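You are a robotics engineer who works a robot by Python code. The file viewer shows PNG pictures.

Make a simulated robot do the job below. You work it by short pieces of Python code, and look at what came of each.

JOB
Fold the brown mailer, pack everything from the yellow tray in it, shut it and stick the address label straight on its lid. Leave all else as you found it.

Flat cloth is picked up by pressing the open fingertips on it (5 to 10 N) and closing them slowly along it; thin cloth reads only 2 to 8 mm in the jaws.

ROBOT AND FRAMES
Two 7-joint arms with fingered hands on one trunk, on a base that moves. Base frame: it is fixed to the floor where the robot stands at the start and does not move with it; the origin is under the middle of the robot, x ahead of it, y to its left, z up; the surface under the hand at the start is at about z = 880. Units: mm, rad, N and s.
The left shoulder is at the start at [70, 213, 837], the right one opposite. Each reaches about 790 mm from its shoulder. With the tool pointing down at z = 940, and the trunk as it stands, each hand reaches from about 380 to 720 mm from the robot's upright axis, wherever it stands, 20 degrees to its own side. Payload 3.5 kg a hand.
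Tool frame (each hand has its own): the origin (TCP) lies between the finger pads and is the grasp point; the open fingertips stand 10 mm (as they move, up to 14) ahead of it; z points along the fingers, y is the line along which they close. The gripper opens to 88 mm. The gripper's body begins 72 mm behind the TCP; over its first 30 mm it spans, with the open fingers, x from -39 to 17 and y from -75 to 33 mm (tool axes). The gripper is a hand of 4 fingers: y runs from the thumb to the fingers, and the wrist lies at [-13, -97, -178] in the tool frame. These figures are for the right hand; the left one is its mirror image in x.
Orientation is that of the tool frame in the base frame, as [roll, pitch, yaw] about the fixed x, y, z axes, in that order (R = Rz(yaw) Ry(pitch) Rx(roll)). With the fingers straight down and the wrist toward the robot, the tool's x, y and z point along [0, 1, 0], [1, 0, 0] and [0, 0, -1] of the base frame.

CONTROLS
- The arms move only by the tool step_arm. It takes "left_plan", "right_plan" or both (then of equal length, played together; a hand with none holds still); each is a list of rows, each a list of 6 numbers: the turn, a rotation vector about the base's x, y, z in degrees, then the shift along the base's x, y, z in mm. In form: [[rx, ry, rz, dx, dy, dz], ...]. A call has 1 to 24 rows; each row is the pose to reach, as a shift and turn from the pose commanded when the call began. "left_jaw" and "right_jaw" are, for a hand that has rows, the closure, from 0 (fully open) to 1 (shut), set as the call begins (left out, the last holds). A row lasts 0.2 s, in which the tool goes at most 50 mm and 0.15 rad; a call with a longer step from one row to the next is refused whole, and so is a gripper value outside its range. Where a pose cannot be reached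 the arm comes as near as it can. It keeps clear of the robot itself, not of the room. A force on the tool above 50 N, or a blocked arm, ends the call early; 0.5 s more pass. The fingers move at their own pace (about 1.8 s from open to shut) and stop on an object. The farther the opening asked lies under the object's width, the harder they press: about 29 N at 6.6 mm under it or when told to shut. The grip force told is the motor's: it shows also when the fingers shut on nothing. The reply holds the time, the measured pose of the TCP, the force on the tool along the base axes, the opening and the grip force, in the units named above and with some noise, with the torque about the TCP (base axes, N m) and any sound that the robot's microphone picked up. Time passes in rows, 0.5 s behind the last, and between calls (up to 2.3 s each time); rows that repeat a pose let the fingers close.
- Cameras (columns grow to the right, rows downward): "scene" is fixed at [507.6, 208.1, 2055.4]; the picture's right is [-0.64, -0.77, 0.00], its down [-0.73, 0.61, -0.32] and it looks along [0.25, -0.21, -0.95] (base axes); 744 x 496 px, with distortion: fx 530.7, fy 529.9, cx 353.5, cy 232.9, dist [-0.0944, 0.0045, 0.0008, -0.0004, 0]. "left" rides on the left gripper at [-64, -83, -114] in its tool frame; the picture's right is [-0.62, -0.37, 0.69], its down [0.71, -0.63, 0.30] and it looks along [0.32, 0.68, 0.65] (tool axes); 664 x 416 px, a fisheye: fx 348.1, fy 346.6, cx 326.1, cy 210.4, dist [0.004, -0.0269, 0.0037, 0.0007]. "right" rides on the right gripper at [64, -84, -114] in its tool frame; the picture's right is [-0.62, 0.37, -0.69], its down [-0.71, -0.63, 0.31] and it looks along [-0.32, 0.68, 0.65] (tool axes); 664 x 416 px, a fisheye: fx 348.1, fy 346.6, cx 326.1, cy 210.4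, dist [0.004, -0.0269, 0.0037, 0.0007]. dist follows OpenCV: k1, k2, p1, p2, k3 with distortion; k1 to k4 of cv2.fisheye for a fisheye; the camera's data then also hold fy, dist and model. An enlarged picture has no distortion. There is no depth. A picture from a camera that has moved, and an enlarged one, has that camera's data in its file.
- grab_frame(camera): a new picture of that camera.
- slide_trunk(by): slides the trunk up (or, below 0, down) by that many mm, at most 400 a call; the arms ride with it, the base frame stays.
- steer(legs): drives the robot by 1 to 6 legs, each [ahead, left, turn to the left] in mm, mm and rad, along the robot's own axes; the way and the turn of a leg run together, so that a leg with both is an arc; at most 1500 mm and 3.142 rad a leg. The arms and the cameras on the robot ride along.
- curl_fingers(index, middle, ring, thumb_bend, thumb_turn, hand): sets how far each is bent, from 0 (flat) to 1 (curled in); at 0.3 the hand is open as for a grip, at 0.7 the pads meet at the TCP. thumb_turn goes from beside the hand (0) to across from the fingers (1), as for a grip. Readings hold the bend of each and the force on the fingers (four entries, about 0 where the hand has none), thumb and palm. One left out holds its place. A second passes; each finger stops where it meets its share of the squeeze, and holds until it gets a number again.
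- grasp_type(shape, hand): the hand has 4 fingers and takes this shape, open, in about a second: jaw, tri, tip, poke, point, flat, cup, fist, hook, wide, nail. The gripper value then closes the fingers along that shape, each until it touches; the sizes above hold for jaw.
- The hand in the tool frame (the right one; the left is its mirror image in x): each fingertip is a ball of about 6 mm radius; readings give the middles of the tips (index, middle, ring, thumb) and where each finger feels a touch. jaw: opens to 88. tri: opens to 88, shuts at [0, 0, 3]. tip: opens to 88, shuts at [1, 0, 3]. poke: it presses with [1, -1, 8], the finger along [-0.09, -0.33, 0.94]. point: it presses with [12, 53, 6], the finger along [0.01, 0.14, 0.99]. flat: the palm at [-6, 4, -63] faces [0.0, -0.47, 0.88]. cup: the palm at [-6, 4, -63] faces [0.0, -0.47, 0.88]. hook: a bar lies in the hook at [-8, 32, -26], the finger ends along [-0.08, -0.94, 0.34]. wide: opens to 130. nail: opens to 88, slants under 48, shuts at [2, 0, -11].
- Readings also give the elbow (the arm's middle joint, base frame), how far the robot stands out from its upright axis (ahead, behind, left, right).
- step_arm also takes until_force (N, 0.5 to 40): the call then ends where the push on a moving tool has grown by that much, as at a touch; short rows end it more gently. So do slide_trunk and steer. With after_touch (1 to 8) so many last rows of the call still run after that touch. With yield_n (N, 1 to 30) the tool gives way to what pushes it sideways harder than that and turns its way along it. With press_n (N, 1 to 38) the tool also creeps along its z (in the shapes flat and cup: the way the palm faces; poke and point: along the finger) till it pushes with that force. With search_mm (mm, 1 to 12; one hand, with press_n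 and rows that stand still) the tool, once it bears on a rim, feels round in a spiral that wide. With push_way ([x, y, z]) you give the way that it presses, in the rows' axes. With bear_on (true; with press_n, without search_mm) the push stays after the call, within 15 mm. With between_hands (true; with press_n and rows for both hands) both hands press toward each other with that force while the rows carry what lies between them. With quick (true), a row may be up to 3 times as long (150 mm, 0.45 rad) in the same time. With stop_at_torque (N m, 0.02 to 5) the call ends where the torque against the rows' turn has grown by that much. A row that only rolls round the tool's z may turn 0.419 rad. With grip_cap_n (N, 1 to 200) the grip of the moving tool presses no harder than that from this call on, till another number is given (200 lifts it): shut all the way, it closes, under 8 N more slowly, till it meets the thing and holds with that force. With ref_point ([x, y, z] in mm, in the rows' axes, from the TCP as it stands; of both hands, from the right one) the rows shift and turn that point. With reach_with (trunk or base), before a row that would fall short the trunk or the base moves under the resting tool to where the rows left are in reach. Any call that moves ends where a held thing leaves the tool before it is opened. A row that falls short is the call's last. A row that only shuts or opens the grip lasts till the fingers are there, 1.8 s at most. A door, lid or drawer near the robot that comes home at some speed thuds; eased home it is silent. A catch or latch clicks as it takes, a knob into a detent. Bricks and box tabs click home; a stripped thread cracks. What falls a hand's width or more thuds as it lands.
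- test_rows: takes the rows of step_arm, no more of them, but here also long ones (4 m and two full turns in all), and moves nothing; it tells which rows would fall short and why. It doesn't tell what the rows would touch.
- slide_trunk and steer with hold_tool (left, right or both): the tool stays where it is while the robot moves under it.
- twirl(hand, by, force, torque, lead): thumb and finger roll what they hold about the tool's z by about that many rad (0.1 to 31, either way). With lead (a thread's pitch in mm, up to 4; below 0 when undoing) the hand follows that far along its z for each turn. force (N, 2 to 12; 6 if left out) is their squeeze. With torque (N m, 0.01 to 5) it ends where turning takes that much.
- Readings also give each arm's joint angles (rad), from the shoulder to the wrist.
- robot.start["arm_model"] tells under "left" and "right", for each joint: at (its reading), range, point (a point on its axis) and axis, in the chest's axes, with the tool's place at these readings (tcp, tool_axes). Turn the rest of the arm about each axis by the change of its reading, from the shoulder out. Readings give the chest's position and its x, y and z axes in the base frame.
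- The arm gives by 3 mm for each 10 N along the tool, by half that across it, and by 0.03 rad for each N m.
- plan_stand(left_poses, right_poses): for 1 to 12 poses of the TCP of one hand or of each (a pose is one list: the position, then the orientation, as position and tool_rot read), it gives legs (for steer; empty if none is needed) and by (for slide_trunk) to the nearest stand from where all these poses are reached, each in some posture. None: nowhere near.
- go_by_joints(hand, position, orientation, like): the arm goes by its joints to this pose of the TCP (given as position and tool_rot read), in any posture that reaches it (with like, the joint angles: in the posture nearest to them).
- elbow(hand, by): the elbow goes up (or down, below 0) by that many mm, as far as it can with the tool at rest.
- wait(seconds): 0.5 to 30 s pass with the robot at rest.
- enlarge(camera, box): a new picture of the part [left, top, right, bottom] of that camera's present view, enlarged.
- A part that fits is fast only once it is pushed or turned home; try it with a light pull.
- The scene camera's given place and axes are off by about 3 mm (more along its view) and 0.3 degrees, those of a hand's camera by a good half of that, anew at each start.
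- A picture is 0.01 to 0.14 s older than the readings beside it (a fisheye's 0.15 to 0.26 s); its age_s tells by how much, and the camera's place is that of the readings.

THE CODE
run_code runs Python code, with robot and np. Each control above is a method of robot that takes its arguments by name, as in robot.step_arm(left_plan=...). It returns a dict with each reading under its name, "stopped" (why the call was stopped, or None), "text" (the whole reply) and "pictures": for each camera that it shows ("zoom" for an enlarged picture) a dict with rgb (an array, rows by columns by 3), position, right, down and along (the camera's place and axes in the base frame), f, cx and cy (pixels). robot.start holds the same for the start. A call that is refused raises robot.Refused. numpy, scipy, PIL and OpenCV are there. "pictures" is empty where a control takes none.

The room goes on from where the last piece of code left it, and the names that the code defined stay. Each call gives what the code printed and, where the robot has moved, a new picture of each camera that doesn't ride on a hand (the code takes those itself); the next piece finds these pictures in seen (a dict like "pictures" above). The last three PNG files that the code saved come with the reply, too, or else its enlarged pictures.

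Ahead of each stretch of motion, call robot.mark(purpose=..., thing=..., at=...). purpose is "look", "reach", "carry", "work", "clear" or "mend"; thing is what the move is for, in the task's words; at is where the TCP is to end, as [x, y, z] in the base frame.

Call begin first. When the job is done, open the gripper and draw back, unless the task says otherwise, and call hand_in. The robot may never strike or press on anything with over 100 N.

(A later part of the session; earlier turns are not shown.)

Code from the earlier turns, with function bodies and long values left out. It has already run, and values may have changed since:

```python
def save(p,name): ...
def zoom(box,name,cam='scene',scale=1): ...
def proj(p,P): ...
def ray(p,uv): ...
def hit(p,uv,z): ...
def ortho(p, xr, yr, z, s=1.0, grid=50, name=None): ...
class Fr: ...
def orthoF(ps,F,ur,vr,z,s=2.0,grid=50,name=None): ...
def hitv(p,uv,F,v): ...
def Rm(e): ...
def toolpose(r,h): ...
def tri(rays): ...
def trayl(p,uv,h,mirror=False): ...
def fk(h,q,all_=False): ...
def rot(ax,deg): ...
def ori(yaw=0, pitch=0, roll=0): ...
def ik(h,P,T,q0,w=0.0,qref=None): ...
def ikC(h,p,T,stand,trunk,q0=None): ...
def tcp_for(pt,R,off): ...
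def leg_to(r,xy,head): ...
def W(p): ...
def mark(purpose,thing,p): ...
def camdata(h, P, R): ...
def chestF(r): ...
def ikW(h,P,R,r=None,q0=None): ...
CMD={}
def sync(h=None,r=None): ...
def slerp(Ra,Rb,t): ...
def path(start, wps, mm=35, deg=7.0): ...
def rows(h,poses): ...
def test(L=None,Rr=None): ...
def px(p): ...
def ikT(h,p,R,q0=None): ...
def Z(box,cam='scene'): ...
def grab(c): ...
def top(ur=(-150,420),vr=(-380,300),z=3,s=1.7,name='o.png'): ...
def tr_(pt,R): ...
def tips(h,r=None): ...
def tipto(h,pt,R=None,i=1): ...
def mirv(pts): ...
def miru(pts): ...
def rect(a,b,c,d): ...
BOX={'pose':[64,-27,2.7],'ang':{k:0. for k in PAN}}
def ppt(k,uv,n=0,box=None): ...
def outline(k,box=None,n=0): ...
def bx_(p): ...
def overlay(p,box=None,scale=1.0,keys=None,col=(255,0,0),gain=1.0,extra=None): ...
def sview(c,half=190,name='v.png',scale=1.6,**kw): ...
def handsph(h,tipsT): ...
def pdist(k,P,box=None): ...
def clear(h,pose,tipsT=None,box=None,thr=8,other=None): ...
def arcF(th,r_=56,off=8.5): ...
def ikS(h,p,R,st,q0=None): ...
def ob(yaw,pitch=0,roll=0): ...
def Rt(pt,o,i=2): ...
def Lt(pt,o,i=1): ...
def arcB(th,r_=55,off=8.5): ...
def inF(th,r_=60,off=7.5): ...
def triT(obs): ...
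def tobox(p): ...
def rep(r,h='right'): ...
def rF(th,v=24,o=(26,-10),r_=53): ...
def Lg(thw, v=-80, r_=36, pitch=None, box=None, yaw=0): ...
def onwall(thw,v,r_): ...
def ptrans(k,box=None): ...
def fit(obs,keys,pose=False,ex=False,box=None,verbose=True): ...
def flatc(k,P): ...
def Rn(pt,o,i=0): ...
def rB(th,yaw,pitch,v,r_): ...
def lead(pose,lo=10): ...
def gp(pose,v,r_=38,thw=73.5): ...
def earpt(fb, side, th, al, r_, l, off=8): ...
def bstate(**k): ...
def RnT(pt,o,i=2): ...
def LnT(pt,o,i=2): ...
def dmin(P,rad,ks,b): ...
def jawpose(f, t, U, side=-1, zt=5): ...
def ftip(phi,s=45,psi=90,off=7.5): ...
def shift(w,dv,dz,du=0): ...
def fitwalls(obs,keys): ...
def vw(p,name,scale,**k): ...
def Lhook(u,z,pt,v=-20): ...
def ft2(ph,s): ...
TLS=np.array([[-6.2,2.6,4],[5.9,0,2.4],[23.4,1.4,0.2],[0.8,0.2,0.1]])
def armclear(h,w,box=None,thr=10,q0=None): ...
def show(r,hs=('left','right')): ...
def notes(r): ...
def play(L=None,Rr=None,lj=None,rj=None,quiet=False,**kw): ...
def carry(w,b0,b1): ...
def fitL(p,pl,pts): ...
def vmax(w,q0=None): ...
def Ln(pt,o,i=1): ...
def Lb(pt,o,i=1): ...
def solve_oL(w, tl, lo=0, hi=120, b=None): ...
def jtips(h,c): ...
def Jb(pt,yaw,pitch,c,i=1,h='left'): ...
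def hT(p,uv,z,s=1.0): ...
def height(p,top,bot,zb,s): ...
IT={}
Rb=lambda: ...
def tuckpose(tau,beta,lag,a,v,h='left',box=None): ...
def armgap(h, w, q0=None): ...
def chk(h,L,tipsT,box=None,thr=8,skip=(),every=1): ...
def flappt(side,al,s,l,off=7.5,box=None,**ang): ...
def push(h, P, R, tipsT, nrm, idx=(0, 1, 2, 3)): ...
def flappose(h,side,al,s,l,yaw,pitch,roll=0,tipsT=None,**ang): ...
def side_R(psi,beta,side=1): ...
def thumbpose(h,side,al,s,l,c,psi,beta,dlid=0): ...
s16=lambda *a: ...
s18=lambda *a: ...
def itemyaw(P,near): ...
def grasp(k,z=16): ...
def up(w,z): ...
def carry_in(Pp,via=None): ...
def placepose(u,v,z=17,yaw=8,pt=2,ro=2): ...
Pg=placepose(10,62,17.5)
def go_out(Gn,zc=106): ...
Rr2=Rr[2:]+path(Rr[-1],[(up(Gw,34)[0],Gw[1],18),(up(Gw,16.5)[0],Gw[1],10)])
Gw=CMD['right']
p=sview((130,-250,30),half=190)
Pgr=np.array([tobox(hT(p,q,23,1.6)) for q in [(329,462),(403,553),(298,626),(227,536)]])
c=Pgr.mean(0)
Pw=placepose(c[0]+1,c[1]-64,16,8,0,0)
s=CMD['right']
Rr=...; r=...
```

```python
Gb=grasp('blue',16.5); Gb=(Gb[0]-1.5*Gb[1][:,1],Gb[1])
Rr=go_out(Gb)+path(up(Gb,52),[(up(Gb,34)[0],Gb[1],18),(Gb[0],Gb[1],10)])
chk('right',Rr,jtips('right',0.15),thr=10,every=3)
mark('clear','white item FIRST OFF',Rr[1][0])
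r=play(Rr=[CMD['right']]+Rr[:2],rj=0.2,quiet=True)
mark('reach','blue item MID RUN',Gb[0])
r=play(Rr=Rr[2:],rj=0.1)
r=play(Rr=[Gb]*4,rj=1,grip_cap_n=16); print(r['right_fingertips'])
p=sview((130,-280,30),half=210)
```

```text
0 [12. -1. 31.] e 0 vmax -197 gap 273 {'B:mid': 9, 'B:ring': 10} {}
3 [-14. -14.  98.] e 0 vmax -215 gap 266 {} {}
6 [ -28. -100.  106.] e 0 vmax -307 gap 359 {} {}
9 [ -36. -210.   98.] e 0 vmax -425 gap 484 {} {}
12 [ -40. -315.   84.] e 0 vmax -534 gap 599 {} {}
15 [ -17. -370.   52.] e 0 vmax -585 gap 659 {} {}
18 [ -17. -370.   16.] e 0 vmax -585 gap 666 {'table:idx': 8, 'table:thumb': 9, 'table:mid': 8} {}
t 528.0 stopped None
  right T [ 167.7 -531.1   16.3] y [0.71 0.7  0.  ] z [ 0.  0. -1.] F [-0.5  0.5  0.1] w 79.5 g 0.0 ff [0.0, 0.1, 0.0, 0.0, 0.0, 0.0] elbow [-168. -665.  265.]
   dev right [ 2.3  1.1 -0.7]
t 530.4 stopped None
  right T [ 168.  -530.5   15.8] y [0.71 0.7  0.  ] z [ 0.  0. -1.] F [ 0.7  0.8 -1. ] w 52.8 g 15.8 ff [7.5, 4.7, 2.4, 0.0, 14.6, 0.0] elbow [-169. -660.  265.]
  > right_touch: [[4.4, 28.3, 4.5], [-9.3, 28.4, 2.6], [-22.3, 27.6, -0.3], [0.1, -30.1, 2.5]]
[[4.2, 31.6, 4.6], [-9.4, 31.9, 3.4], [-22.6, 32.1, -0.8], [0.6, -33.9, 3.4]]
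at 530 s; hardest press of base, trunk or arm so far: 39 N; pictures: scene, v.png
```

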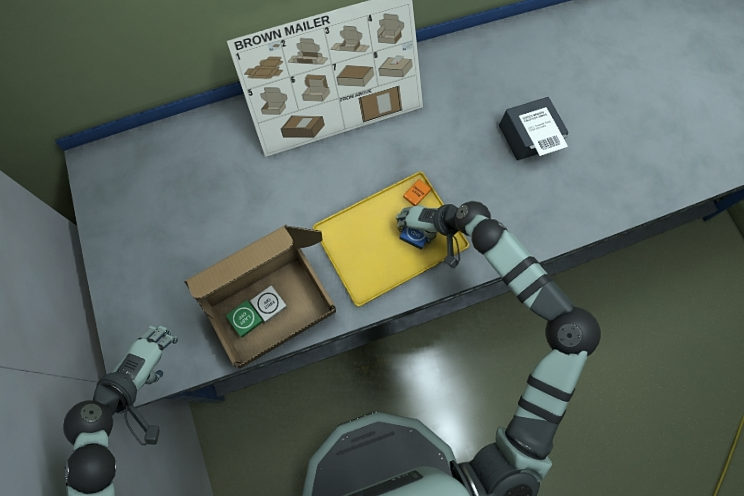

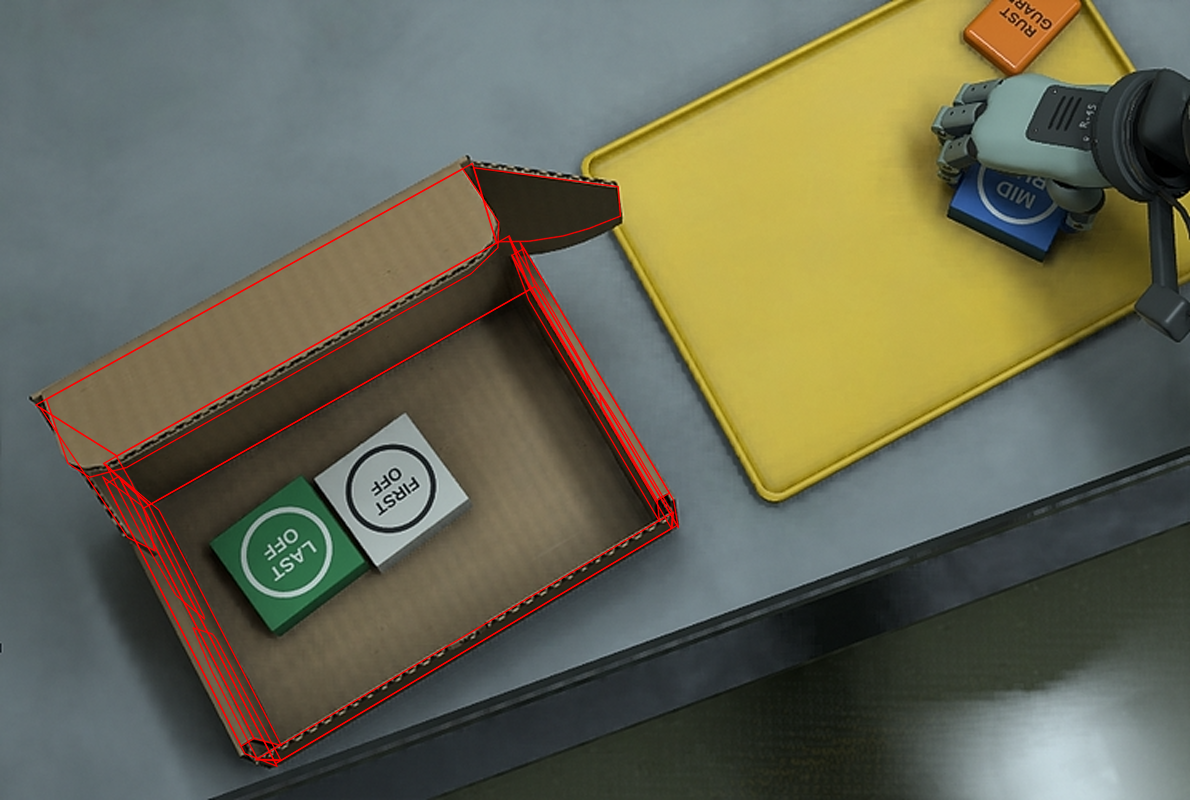

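```python
Pwh=np.array([tobox(hT(p,q,23,1.6)) for q in [(405,414),(468,491),(378,561),(315,481)]]); print(Pwh.round(0),Pwh.mean(0).round(1),itemyaw(Pwh,8))
c=Pwh.mean(0)
Pb=placepose(c[0]+1,c[1]-64,15.5,8,0,0)
s=CMD['right']
Rr=path(s,[(up(s,28)[0],None,12),(up(s,54)[0]+[-3,8,0],s[1],27),(bx_((-30,-250,92)),slerp(s[1],Pb[1],0.55),42),(bx_((-32,-172,110)),slerp(s[1],Pb[1],0.85),42),(bx_((-22,-95,110)),Pb[1],40),(bx_((-4,-64,92)),Pb[1],36),(up(Pb,50)[0],Pb[1],24),(up(Pb,26)[0],Pb[1],24),(Pb[0],Pb[1],6)])
chk('right',Rr[-11:],jtips('right',0.38),thr=10)
mark('carry','blue item MID RUN',Pb[0])
r=play(Rr=Rr)
pl=grab('left'); vw(pl,'l.png',1.8,keys=[],gain=1.3)
po=sview(tuple(IT['orange'].mean(0)),half=60,keys=[],extra=list(IT['orange']))
```

```text
[[ 44. -24.  23.]
 [ -9. -33.  23.]
 [-17.  24.  23.]
 [ 37.  33.  23.]] [13.5 -0.2 23. ] 8.457631327156124
0 [ -31. -211.  101.] e 0 vmax -418 gap 472 {} {}
1 [ -32. -172.  110.] e 0 vmax -376 gap 426 {} {}
2 [ -27. -134.  110.] e 0 vmax -336 gap 385 {} {}
3 [-22. -95. 110.] e 0 vmax -295 gap 343 {} {}
4 [-13. -80. 101.] e 0 vmax -278 gap 329 {} {}
5 [ -4. -64.  92.] e 0 vmax -261 gap 315 {} {}
6 [  5. -63.  71.] e 0 vmax -258 gap 319 {} {}
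7 [ 14. -61.  50.] e 0 vmax -255 gap 323 {} {}
8 [ 14. -61.  26.] e 0 vmax -255 gap 331 {} {}
9 [ 14. -61.  21.] e 0 vmax -255 gap 333 {'base:idx': 9, 'base:thumb': 10, 'base:mid': 9} {}
10 [ 14. -61.  15.] e 0 vmax -255 gap 335 {'base:idx': 4, 'base:thumb': 5, 'base:mid': 3, 'base:ring': 6, 'table:idx': 7, 'table:thumb': 8, 'table:mid': 6, 'table:ring': 9} {}
   dev right [ 1.5  1.8 -0.9]
t 534.4 stopped None
  right T [ 137.3 -220.8   14.6] y [0.94 0.33 0.  ] z [ 0.  0. -1.] F [ 0.1  0.3 -1.1] w 52.8 g 16.0 ff [7.3, 4.6, 2.6, 0.0, 14.6, 0.1] elbow [-119. -462.  301.]
  > right_touch: [[4.8, 27.5, 4.1], [-9.1, 27.7, 3.5], [-23.1, 28.1, -0.3], [0.6, -29.8, 3.0]]
at 534 s; hardest press of base, trunk or arm so far: 39 N; pictures: scene, l.png, v.png
```

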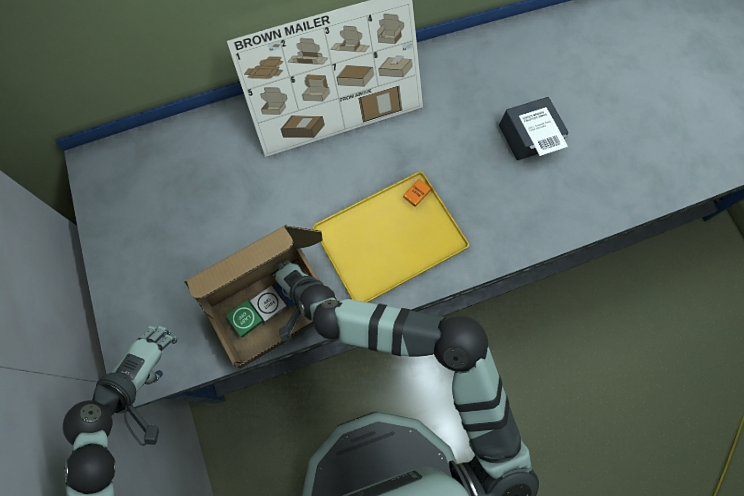

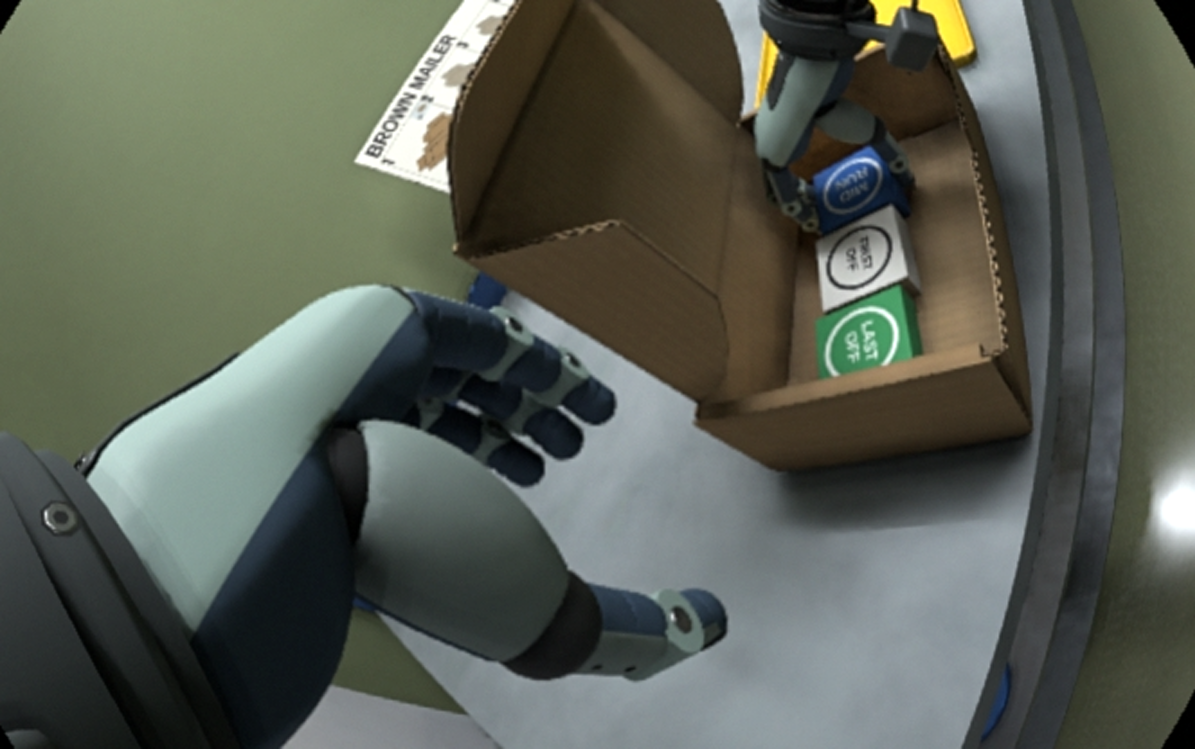

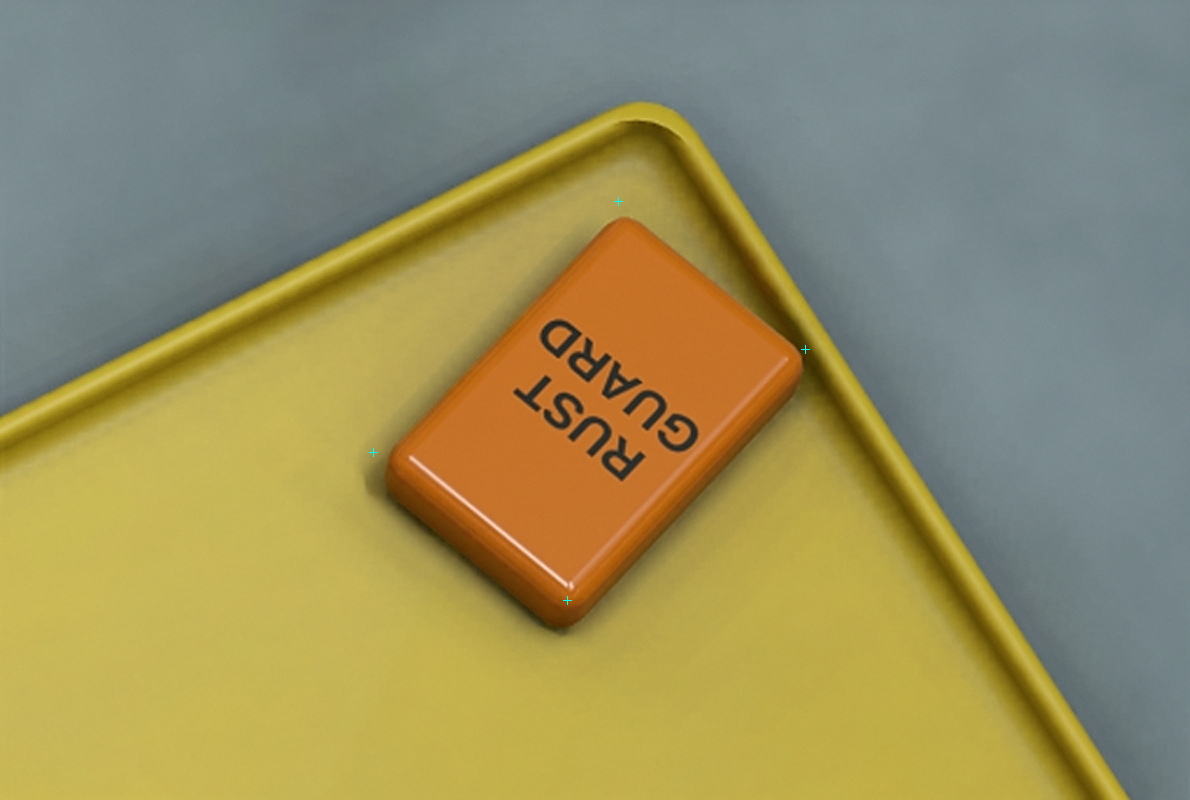

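```python
Go=grasp('orange',16.0); Go=(Go[0]-2*Go[1][:,1]+3*Go[1][:,0],Go[1])
Rr=go_out(Go)+path(up(Go,52),[(up(Go,34)[0],Go[1],18),(Go[0],Go[1],10)])
chk('right',Rr,jtips('right',0.25),thr=10,every=2); t=test(Rr=Rr)
mark('clear','blue item MID RUN',Rr[1][0])
r=play(Rr=[CMD['right']]+Rr[:2],rj=0.2,quiet=True)
mark('reach','orange packet RUST GUARD',Go[0])
r=play(Rr=Rr[2:],rj=0.38)
if not r['stopped'] and np.linalg.norm(r['right_ft_force'])<3:
    r=play(Rr=[Go]*4,rj=1,grip_cap_n=12); print(r['right_fingertips'])
pr=grab('right'); vw(pr,'r.png',1.8,keys=[],gain=1.2)
p=sview((130,-200,30),half=150)
```

```text
0 [ 14. -62.  31.] e 0 vmax -256 gap 330 {'B:mid': 10} {}
2 [ -0. -65.  72.] e 0 vmax -261 gap 320 {} {}
4 [ -28. -100.  106.] e 0 vmax -304 gap 353 {} {}
6 [ -34. -175.  102.] e 0 vmax -381 gap 432 {} {}
8 [  -9. -251.   95.] e 0 vmax -452 gap 510 {} {}
10 [  15. -327.   87.] e 0 vmax -523 gap 589 {} {}
12 [  40. -404.   80.] e 0 vmax -591 gap 639 {} {}
14 [  65. -424.   52.] e 0 vmax -586 gap 624 {} {}
16 [  65. -424.   25.] e 0 vmax -595 gap 633 {} {}
17 [  65. -424.   16.] e 0 vmax -597 gap 636 {'table:idx': 8, 'table:thumb': 8, 'table:mid': 7} {}
every row is in reach
right fingertips at the last pose, as now bent (base frame): [[829.0, -214.0, 891.0], [831.0, -228.0, 892.0], [833.0, -242.0, 895.0], [764.0, -229.0, 892.0]]
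t 540.0 stopped None
  right T [ 259.2 -567.3   15.8] y [0.88 0.47 0.  ] z [-0.  0. -1.] F [ 0.2 -0.3  0.5] w 55.1 g 0.1 ff [0.1, 0.0, 0.0, 0.1, 0.0, 0.1] elbow [-108. -599.  234.]
   dev right [ 2.8  1.1 -0.1]
t 541.6 stopped None
  right T [ 259.7 -567.    15.9] y [0.88 0.47 0.  ] z [-0.  0. -1.] F [ 0.7 -0.7  0. ] w 34.1 g 11.9 ff [6.1, 3.9, 1.9, 0.1, 11.7, 0.1] elbow [-108. -599.  234.]
  > right_touch: [[5.2, 18.3, 2.6], [-9.1, 18.1, 3.8], [-22.0, 16.1, 0.2], [1.0, -21.5, 1.5]]
[[5.0, 21.8, 2.7], [-10.1, 20.8, 2.8], [-24.2, 20.5, -0.2], [0.3, -26.1, 1.9]]
at 542 s; hardest press of base, trunk or arm so far: 39 N; pictures: scene, r.png, v.png
```

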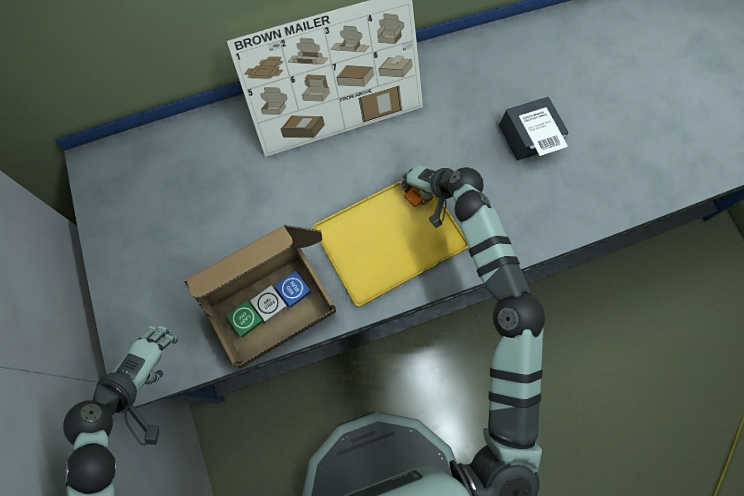

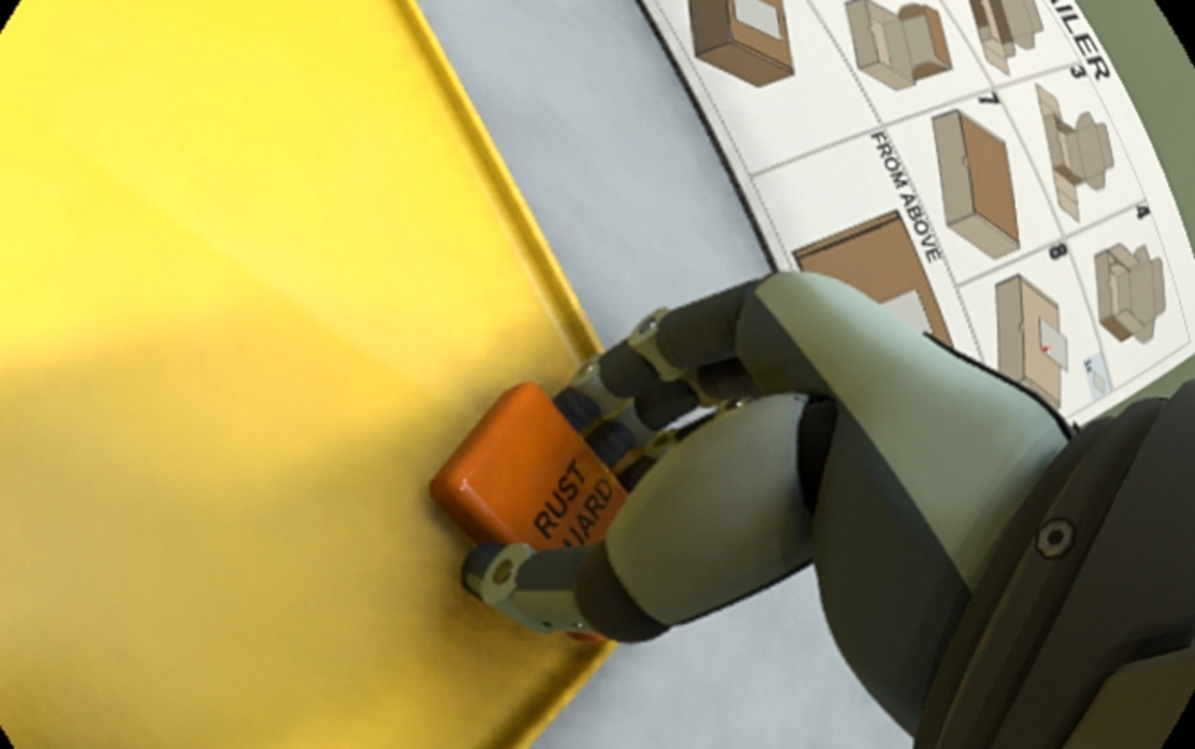

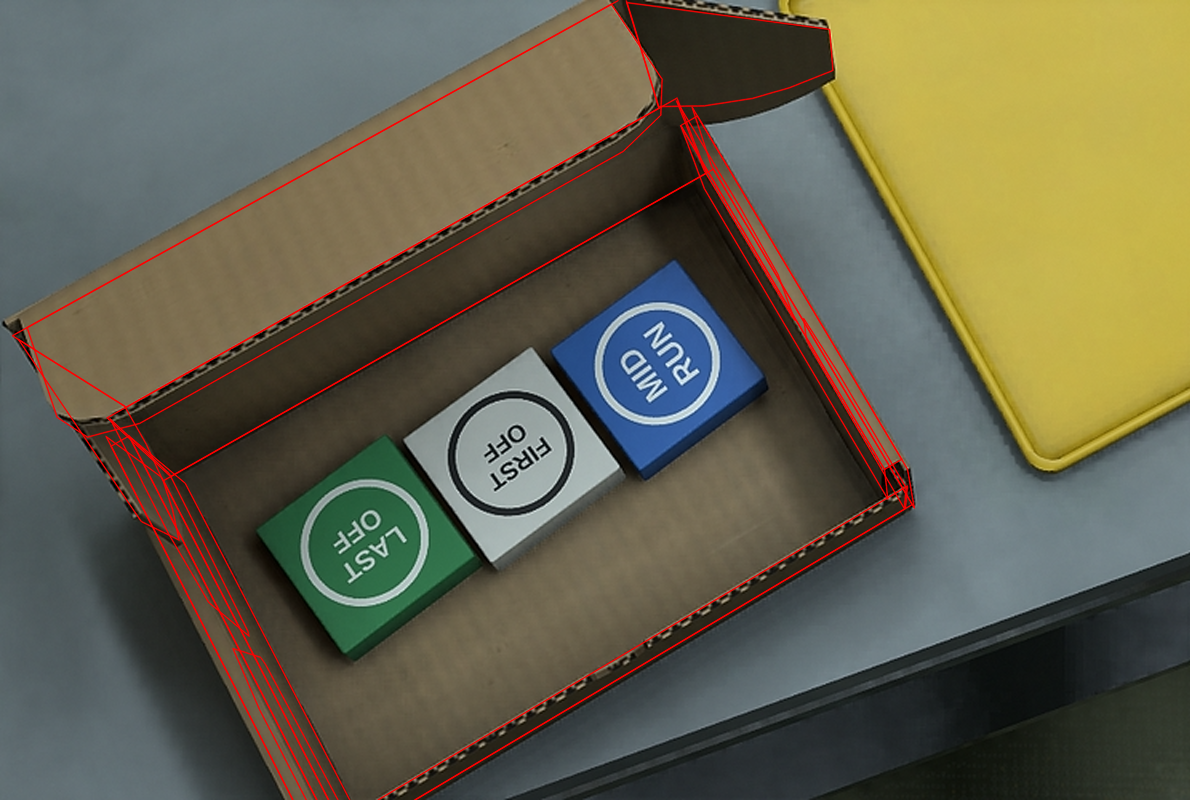

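```python
R_=ob(8,0,0); Po=(bx_((13.5,0,35))+6*R_[:,0]+2*R_[:,1],R_)
s=CMD['right']
Rr=path(s,[(up(s,28)[0],None,12),(up(s,56)[0]+[-8,8,0],s[1],30),(bx_((-18,-250,95)),slerp(s[1],Po[1],0.6),44),(bx_((-28,-172,110)),slerp(s[1],Po[1],0.85),42),(bx_((-22,-95,110)),Po[1],40),(bx_((-2,-15,88)),Po[1],42),(up(Po,56)[0],Po[1],24),(up(Po,42)[0],Po[1],14),(Po[0],Po[1],4)])
mark('carry','orange packet RUST GUARD',Po[0])
r=play(Rr=Rr)
pl=grab('left'); vw(pl,'l.png',1.8,keys=[],gain=1.3)
pr=grab('right'); vw(pr,'r.png',1.8,keys=[],gain=1.3)
```

```text
dev right [ 2.9 -0.1  0. ]
t 546.7 stopped None
  right T [ 126.  -156.4   35. ] y [0.94 0.33 0.  ] z [ 0.  0. -1.] F [ 0.8 -0.  -0.2] w 32.5 g 12.2 ff [6.6, 4.2, 1.5, 0.0, 12.0, 0.0] elbow [-129. -409.  296.]
  > right_touch: [[5.4, 18.0, 3.5], [-9.0, 17.0, 3.6], [-22.5, 16.0, 0.5], [0.4, -22.9, 2.9]]
at 547 s; hardest press of base, trunk or arm so far: 39 N; pictures: scene, l.png, r.png
```

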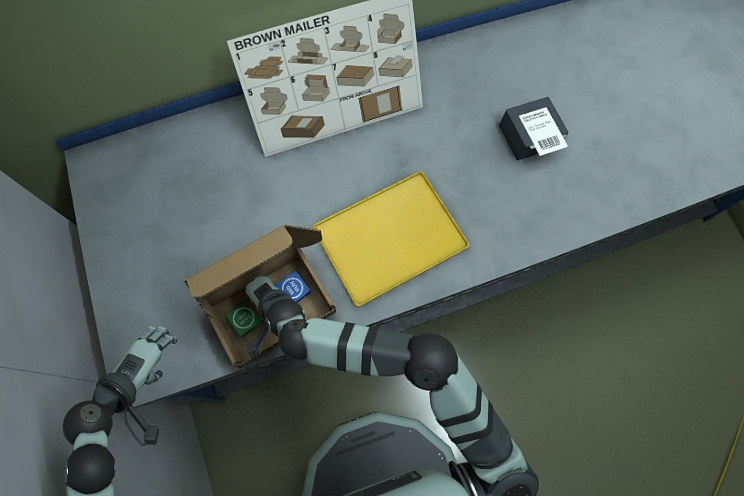

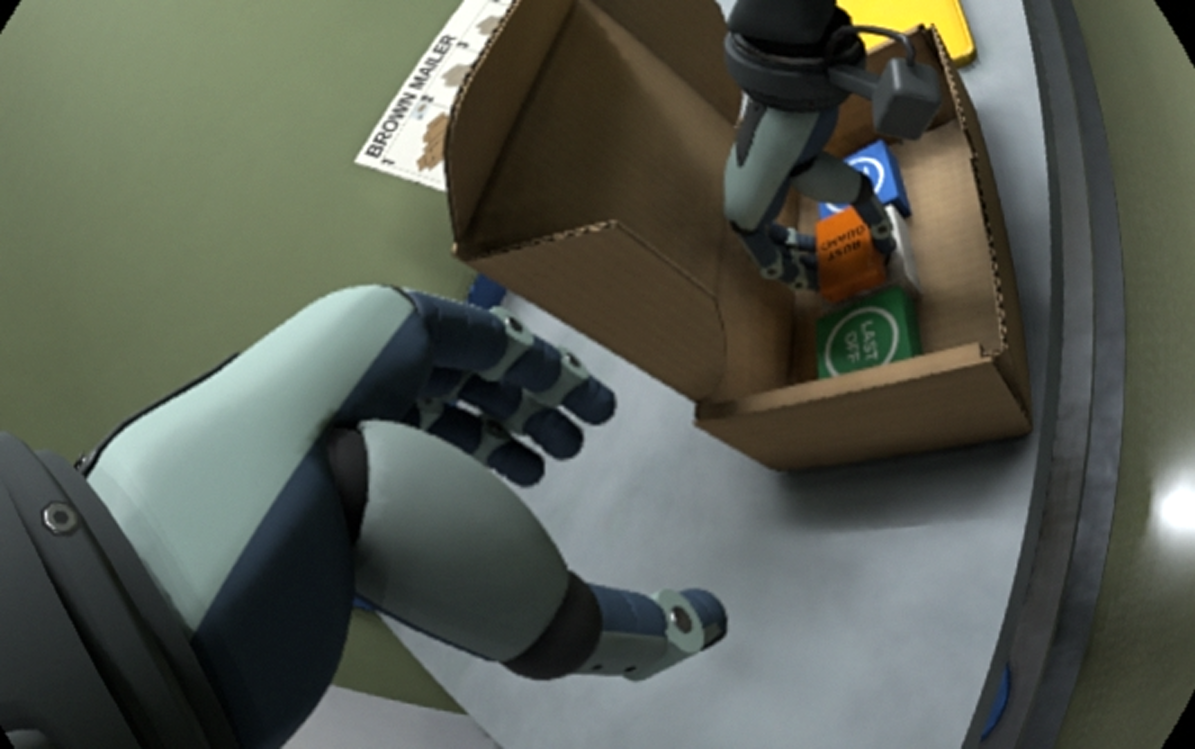

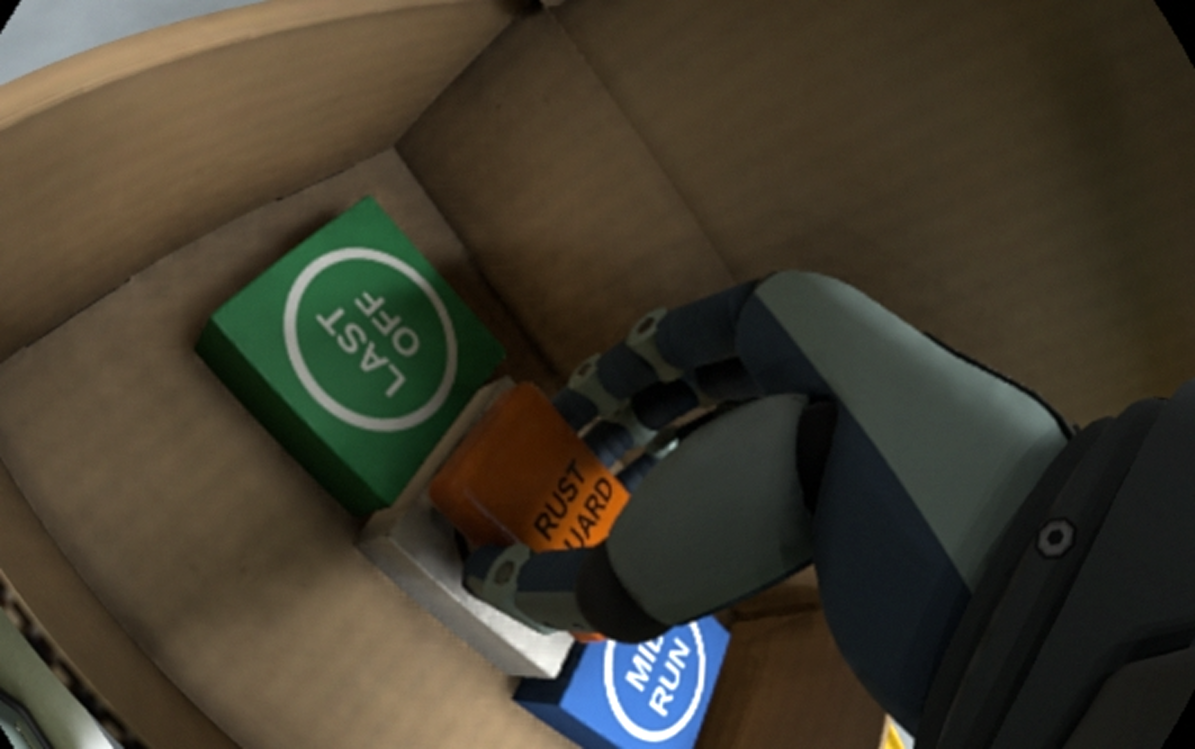

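```python
BOX['ang'].update(tuck=48)
for psi,beta in [(0,70),(12,70),(22,70),(12,60)]:
    print('psi,beta',psi,beta); q0=None
    for al,l,c,dl in [(12,55,0.3,0),(45,54,0.3,2),(90,50,0.3,0),(130,45,0.5,-2),(174,42,0.92,-4)]:
        w,b=thumbpose('right',-1,al,74,l,c,psi,beta,dl); q,e,pts=ikT('right',w[0],w[1],q0); q0=q
        print('  ',al,tobox(w[0]).round(0),round(e),q.round(2),clear('right',w,jtips('right',c),b,3))
HL=(bx_((4,56,32)),ob(-22,6))
chk('left',[HL,up(HL,70),up(HL,110)],TLS,thr=14)
```

```text
psi,beta 0 70
   12 [ 112. -165.  150.] 0 [ 1.75  0.42  1.54  0.82  0.43 -0.7  -0.33] {'dR:thumb': -4}
   45 [  81. -153.  147.] 0 [ 1.74  0.56  1.59  1.12  0.43 -0.54 -0.29] {'dR:thumb': 0}
   90 [  66. -117.  147.] 0 [ 1.73  0.57  1.61  1.27  0.42 -0.41 -0.24] {'dR:thumb': 0}
   130 [ 71. -87. 149.] 0 [ 1.73  0.51  1.62  1.26  0.42 -0.36 -0.22] {'dR:thumb': 0}
   174 [ 83. -70. 151.] 0 [ 1.73  0.44  1.61  1.19  0.42 -0.36 -0.22] {'lid:idx': 1, 'lid:mid': 1, 'lid:ring': 1, 'dR:thumb': 0}
psi,beta 12 70
   12 [ 111. -173.  150.] 0 [ 1.79  0.58  1.47  1.17  0.33 -0.34 -0.14] {'dR:thumb': -7}
   45 [  80. -161.  147.] 0 [ 1.8   0.67  1.48  1.38  0.34 -0.22 -0.1 ] {'dR:thumb': 0}
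   90 [  65. -125.  147.] 0 [ 1.81  0.66  1.5   1.5   0.34 -0.11 -0.06] {'dR:thumb': 0}
   130 [ 70. -93. 149.] 0 [ 1.81  0.58  1.5   1.49  0.35 -0.05 -0.03] {'dR:thumb': 0}
   174 [ 82. -72. 151.] 0 [ 1.81  0.51  1.5   1.42  0.35 -0.04 -0.02] {'lid:idx': 0, 'lid:mid': 0, 'lid:ring': -2, 'dR:thumb': 0, 'dR:ring': 1}
psi,beta 22 70
   12 [ 109. -179.  150.] 0 [ 1.86  0.64  1.38  1.36  0.3  -0.07  0.01] {'dR:thumb': -8}
   45 [  77. -167.  147.] 0 [1.88 0.71 1.39 1.55 0.32 0.03 0.04] {'dR:thumb': -2}
   90 [  63. -131.  147.] 0 [1.89 0.69 1.4  1.65 0.34 0.14 0.09] {'dR:thumb': 0}
   130 [ 68. -97. 149.] 0 [1.89 0.6  1.41 1.63 0.36 0.2  0.13] {'dR:thumb': 0}
   174 [ 81. -73. 151.] 0 [1.89 0.51 1.41 1.55 0.36 0.21 0.14] {'lid:idx': 0, 'lid:mid': -2, 'lid:ring': -5, 'dR:idx': 2, 'dR:thumb': 0, 'dR:mid': 1, 'dR:ring': -2}
psi,beta 12 60
   12 [ 111. -172.  150.] 0 [ 1.9   0.51  1.39  1.11  0.47 -0.36 -0.19] {'dR:thumb': -8}
   45 [  80. -161.  148.] 0 [ 1.92  0.61  1.41  1.34  0.48 -0.25 -0.15] {'dR:thumb': -1}
   90 [  65. -125.  147.] 0 [ 1.93  0.6   1.43  1.45  0.49 -0.13 -0.08] {'dR:thumb': 0}
   130 [ 70. -92. 150.] 0 [ 1.93  0.52  1.44  1.43  0.5  -0.09 -0.05] {'dR:thumb': 0}
   174 [ 82. -72. 151.] 0 [ 1.92  0.44  1.44  1.36  0.5  -0.09 -0.04] {'lid:idx': 1, 'lid:palm': 1, 'lid:mid': -1, 'lid:ring': -3, 'dR:palm': 1, 'dR:thumb': 0, 'dR:mid': 3, 'dR:ring': 0}
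0 [ 4. 56. 32.] e 0 vmax 97 gap 38 {'other:idx': -3, 'other:ring_': -14, 'other:palm': -2, 'other:wrist': -18, 'other:mid': 11, 'other:cam': -28} {}
1 [ 4. 56. 70.] e 0 vmax 95 gap 39 {'dL:palm': 8, 'other:idx': -8, 'other:ring_': -15, 'other:palm': 0, 'other:thumb': 8, 'other:wrist': 2, 'other:mid': 5, 'other:cam': -12} {}
2 [  4.  56. 110.] e 0 vmax 90 gap 52 {'dL:palm': 8, 'other:idx': 1, 'other:thumb': 12, 'other:mid': 13, 'other:cam': -12} {}
at 547 s; hardest press of base, trunk or arm so far: 39 N; pictures: none, as the robot has not moved
```

```python
F0R,_=thumbpose('right',-1,10,75,56,0.3,8,70)
s=CMD['right']
RA=[s]+path(s,[(up(s,62)[0],None,14)])
RB=path(RA[-1],[(bx_((-14,-20,102)),s[1],36),(bx_((-28,-110,112)),slerp(s[1],F0R[1],0.12),40),(bx_((-18,-190,128)),slerp(s[1],F0R[1],0.5),40),(bx_((45,-222,146)),slerp(s[1],F0R[1],0.88),36),(bx_((104,-208,150)),F0R[1],32),(F0R[0],F0R[1],18)],deg=8)
chk('right',RB,jtips('right',0.3),thr=10,every=1)
sl=CMD['left']; HL=(bx_((4,55,40)),ob(-22,6))
LB=[sl]*5+path(sl,[(bx_((-42,140,140)),slerp(sl[1],HL[1],0.6),30),(bx_((-34,70,112)),HL[1],28),(bx_((-6,55,84)),HL[1],20),(HL[0],HL[1],15)])
print(len(RB),len(LB))
for i,w in enumerate(LB):
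    o=RB[min(i,len(RB)-1)]; print(i,tobox(w[0]).round(0),vmax(w),clear('left',w,TLS if i>8 else jtips('left',0.5),None,12,('right',o,jtips('right',0.3))))
t=test(L=LB,Rr=RB)
```

```text
0 [ 0. -7. 82.] e 0 vmax -204 gap 262 {} {}
1 [-14. -20. 102.] e 0 vmax -220 gap 270 {} {}
2 [-19. -50. 105.] e 0 vmax -256 gap 307 {} {}
3 [-23. -80. 109.] e 0 vmax -292 gap 345 {} {}
4 [ -28. -110.  112.] e 0 vmax -329 gap 382 {} {}
5 [ -26. -130.  116.] e 0 vmax -361 gap 419 {} {}
6 [ -23. -150.  120.] e 0 vmax -393 gap 456 {} {}
7 [ -21. -170.  124.] e 0 vmax -424 gap 492 {} {}
8 [ -18. -190.  128.] e 0 vmax -453 gap 527 {} {}
9 [  -2. -198.  132.] e 0 vmax -468 gap 548 {} {}
10 [  13. -206.  137.] e 0 vmax -481 gap 568 {} {}
11 [  29. -214.  141.] e 0 vmax -493 gap 587 {} {}
12 [  45. -222.  146.] e 0 vmax -503 gap 604 {} {}
13 [  74. -215.  148.] e 0 vmax -493 gap 603 {} {}
14 [ 104. -208.  150.] e 0 vmax -482 gap 603 {} {}
15 [ 107. -196.  150.] e 0 vmax -469 gap 592 {} {}
16 [ 110. -183.  151.] e 0 vmax -457 gap 580 {} {}
17 [ 113. -171.  151.] e 0 vmax -444 gap 569 {} {}
18 18
0 [-24. 204. 195.] (0, 191) {}
1 [-24. 204. 195.] (0, 191) {}
2 [-24. 204. 195.] (0, 191) {}
3 [-24. 204. 195.] (0, 191) {}
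4 [-24. 204. 195.] (0, 191) {}
5 [-30. 182. 177.] (0, 191) {}
6 [-36. 161. 158.] (0, 185) {}
7 [-42. 140. 140.] (0, 173) {}
8 [-39. 117. 131.] (0, 154) {'dL:mid': 3, 'dL:ring': 9}
9 [-37.  93. 121.] (0, 132) {'dL:ring': 8}
10 [-34.  70. 112.] (0, 106) {}
11 [-25.  65. 103.] (0, 102) {}
12 [-15.  60.  93.] (0, 98) {'dL:palm': 11}
13 [-6. 55. 84.] (0, 94) {}
14 [-4. 55. 73.] (0, 94) {}
15 [-1. 55. 62.] (0, 95) {'dL:palm': 11}
16 [ 1. 55. 51.] (0, 96) {}
17 [ 4. 55. 40.] (0, 96) {}
every row is in reach
left fingertips at the last pose, as now bent (base frame): [[835.0, 239.0, 920.0], [843.0, 251.0, 920.0], [850.0, 262.0, 923.0], [782.0, 277.0, 914.0]]
right fingertips at the last pose, as now bent (base frame): [[906.0, 17.0, 1034.0], [905.0, 13.0, 1020.0], [901.0, 5.0, 1008.0], [859.0, 29.0, 1030.0]]
at 547 s; hardest press of base, trunk or arm so far: 39 N; pictures: scene
```

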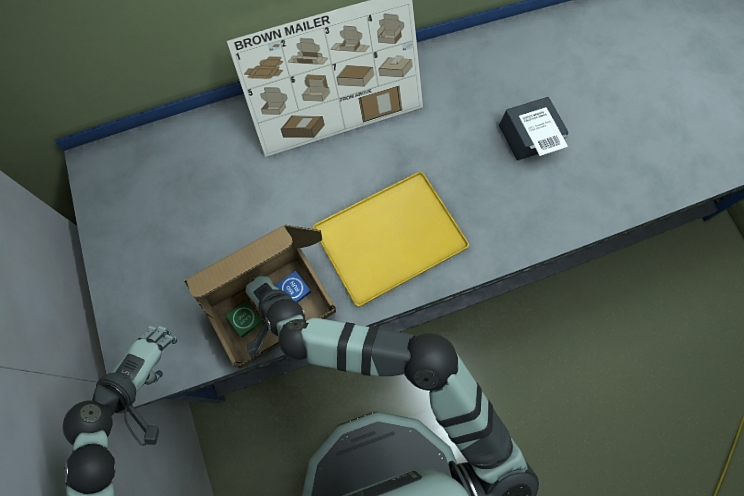

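```python
HL=(bx_((2,52,40)),ob(-22,6))
LB=[sl]*5+path(sl,[(bx_((-50,140,140)),slerp(sl[1],HL[1],0.6),31),(bx_((-40,68,112)),HL[1],28),(bx_((-8,52,84)),HL[1],22),(HL[0],HL[1],15)])
mark('clear','orange packet RUST GUARD',RA[-1][0])
r=play(Rr=RA,rj=0.3,grip_cap_n=22,quiet=True)
mark('reach','right dust flap of the lid',F0R[0])
r=play(L=LB,Rr=RB,lj=1,grip_cap_n=22)
pr=grab('right'); vw(pr,'r.png',1.8,gain=1.2)
p=sview((150,-200,80),half=170)
```

```text
dev right [ 3.2  1.1 -1.4]
t 553.5 stopped None
  left T [ 103.2 -112.7   39.9] y [ 0.98 -0.19  0.1 ] z [ 0.1  -0.02 -1.  ] F [ 0.2 -0.5 -0.5] w 0.1 g 22.2 ff [0.0, 0.0, 0.0, 0.1, 0.0, 0.0] elbow [-185.  111.  298.]
  right T [ 257.6 -309.9  149.9] y [1.   0.05 0.  ] z [-0.05  0.94 -0.35] F [ 0.3  0.  -0.2] w 63.1 g 0.1 ff [0.0, 0.1, 0.1, 0.0, 0.0, 0.0] elbow [-104. -608.  199.]
at 553 s; hardest press of base, trunk or arm so far: 39 N; pictures: scene, r.png, v.png
```

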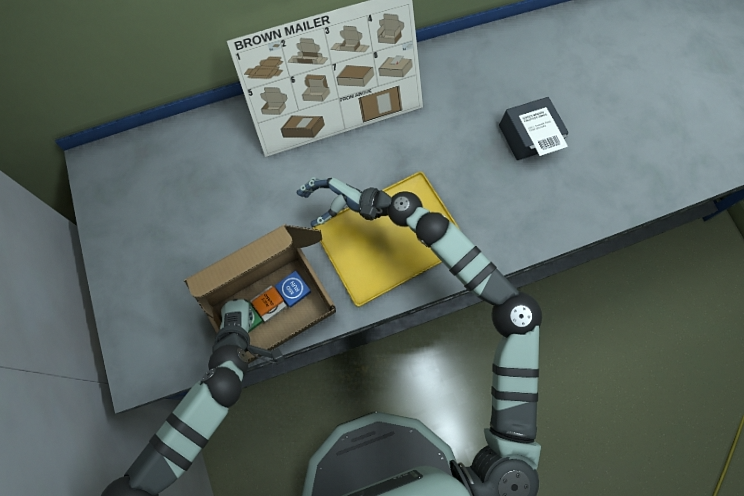

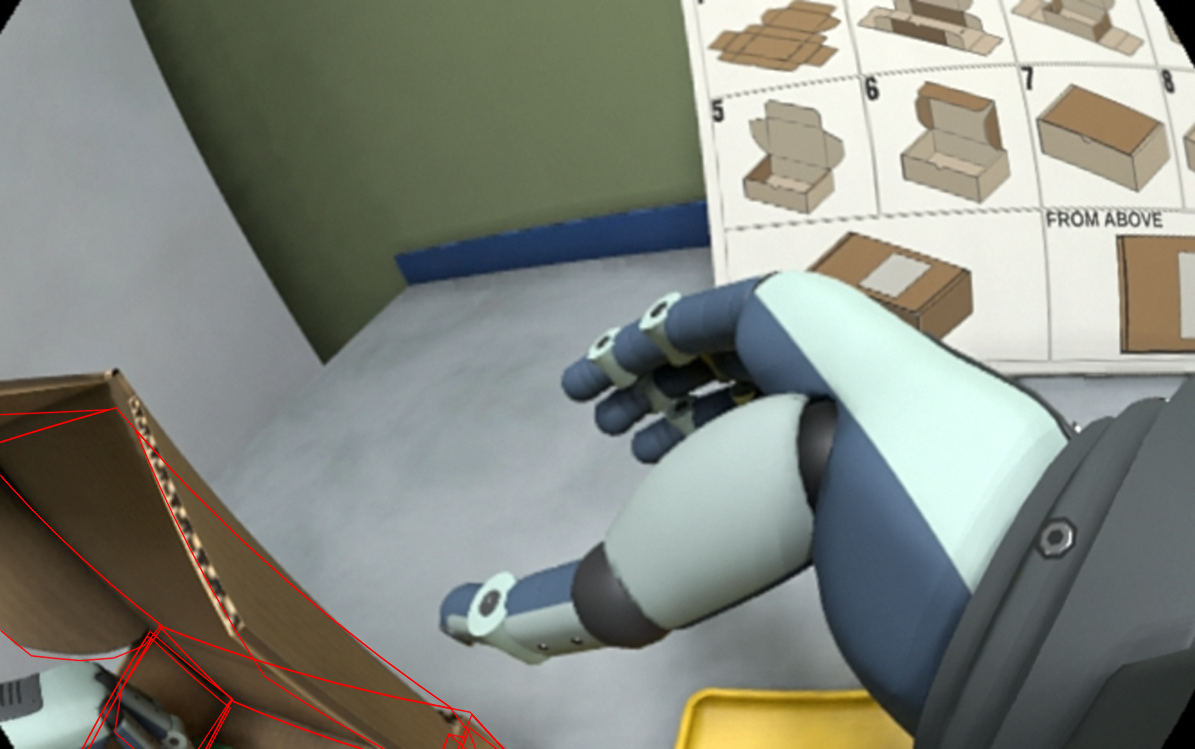

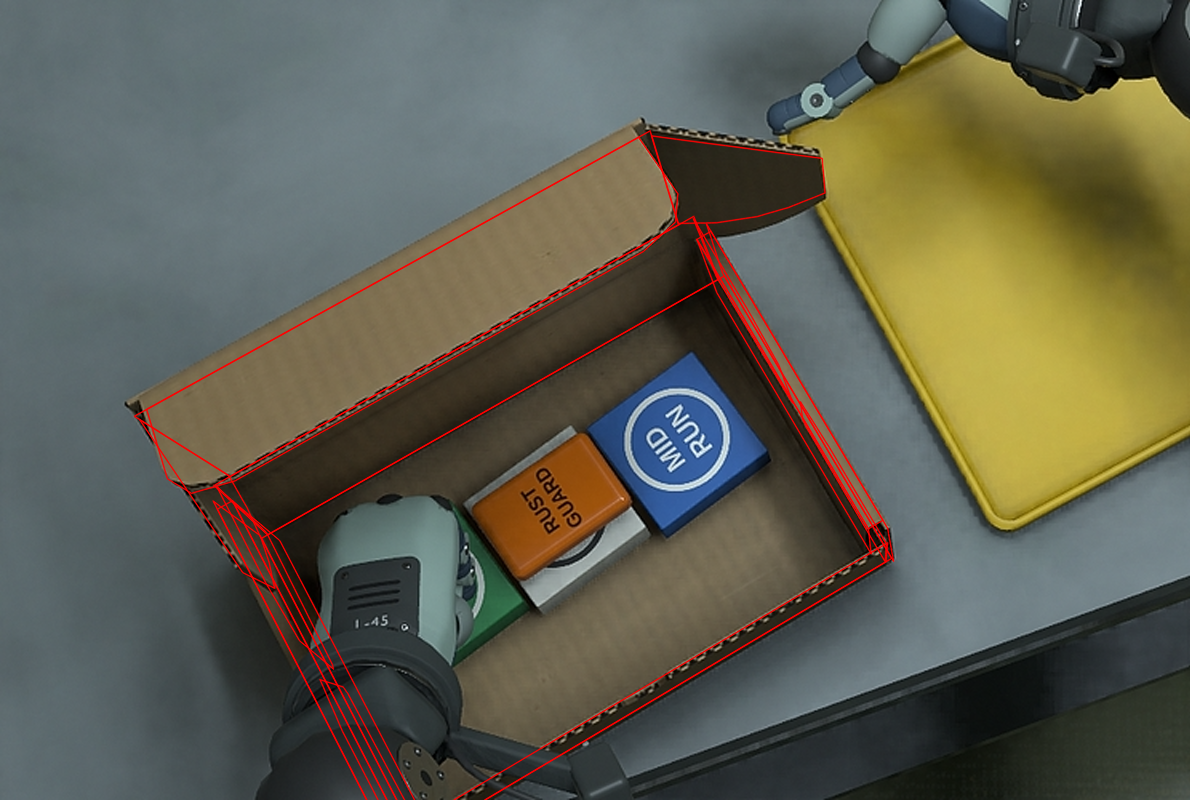

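```python
BOX['ang'].update(lid=9)
mark('work','mailer (hold it steady)',up(HL,32)[0])
r=play(L=[up(HL,34)]+[up(HL,33)]*5,press_n=20,push_way=[0,0,-1],bear_on=True)
S=[thumbpose('right',-1,al,74,l,0.3,8,70,dl)[0] for al,l,dl in [(28,55,0),(42,55,2),(58,54,3),(75,53,2),(92,51,0)]]
Rr=path(CMD['right'],[(w[0],w[1],11) for w in S]); print(len(Rr))
mark('work','right dust flap of the lid',S[-1][0])
r=play(Rr=Rr); rep(r,'right'); print(tobox(tips('right')[3]).round(0),r['left_ft_force'])
b=bstate(dR=90)
pr=grab('right'); vw(pr,'r.png',1.8,box=b,gain=1.2)
p=sview((150,-200,80),half=170,box=b)
```

```text
t 554.8 stopped None
  left T [ 105.3 -114.8   33.2] y [ 0.98 -0.19  0.11] z [ 0.11 -0.02 -0.99] F [-2.2  0.2 19.7] w 0.1 g 22.5 ff [0.0, 0.0, 0.1, 0.0, 0.0, 0.0] elbow [-180.  109.  301.]
10
t 557.3 stopped None
  right T [ 199.4 -271.1  148. ] y [1.   0.06 0.  ] z [-0.05  0.94 -0.34] F [ 0.9 -2.4 -0.1] w 62.4 g 0.0 ff [0.1, 0.1, 0.0, 0.0, 1.9, 0.0] elbow [-117. -632.  196.]
  > right_touch: [-, -, -, [2.2, -43.1, 9.0]]
   F box [ 0.4 -2.6 -0.1] [0.1, 0.1, 0.0, 0.0, 1.9, 0.0] [array([ 103., -121.,  152.]), array([ 104., -127.,  138.]), array([ 102., -134.,  126.])]
[  29. -114.  145.] [-0.5, 2.9, 19.5]
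at 557 s; hardest press of base, trunk or arm so far: 39 N; pictures: scene, r.png, v.png
```

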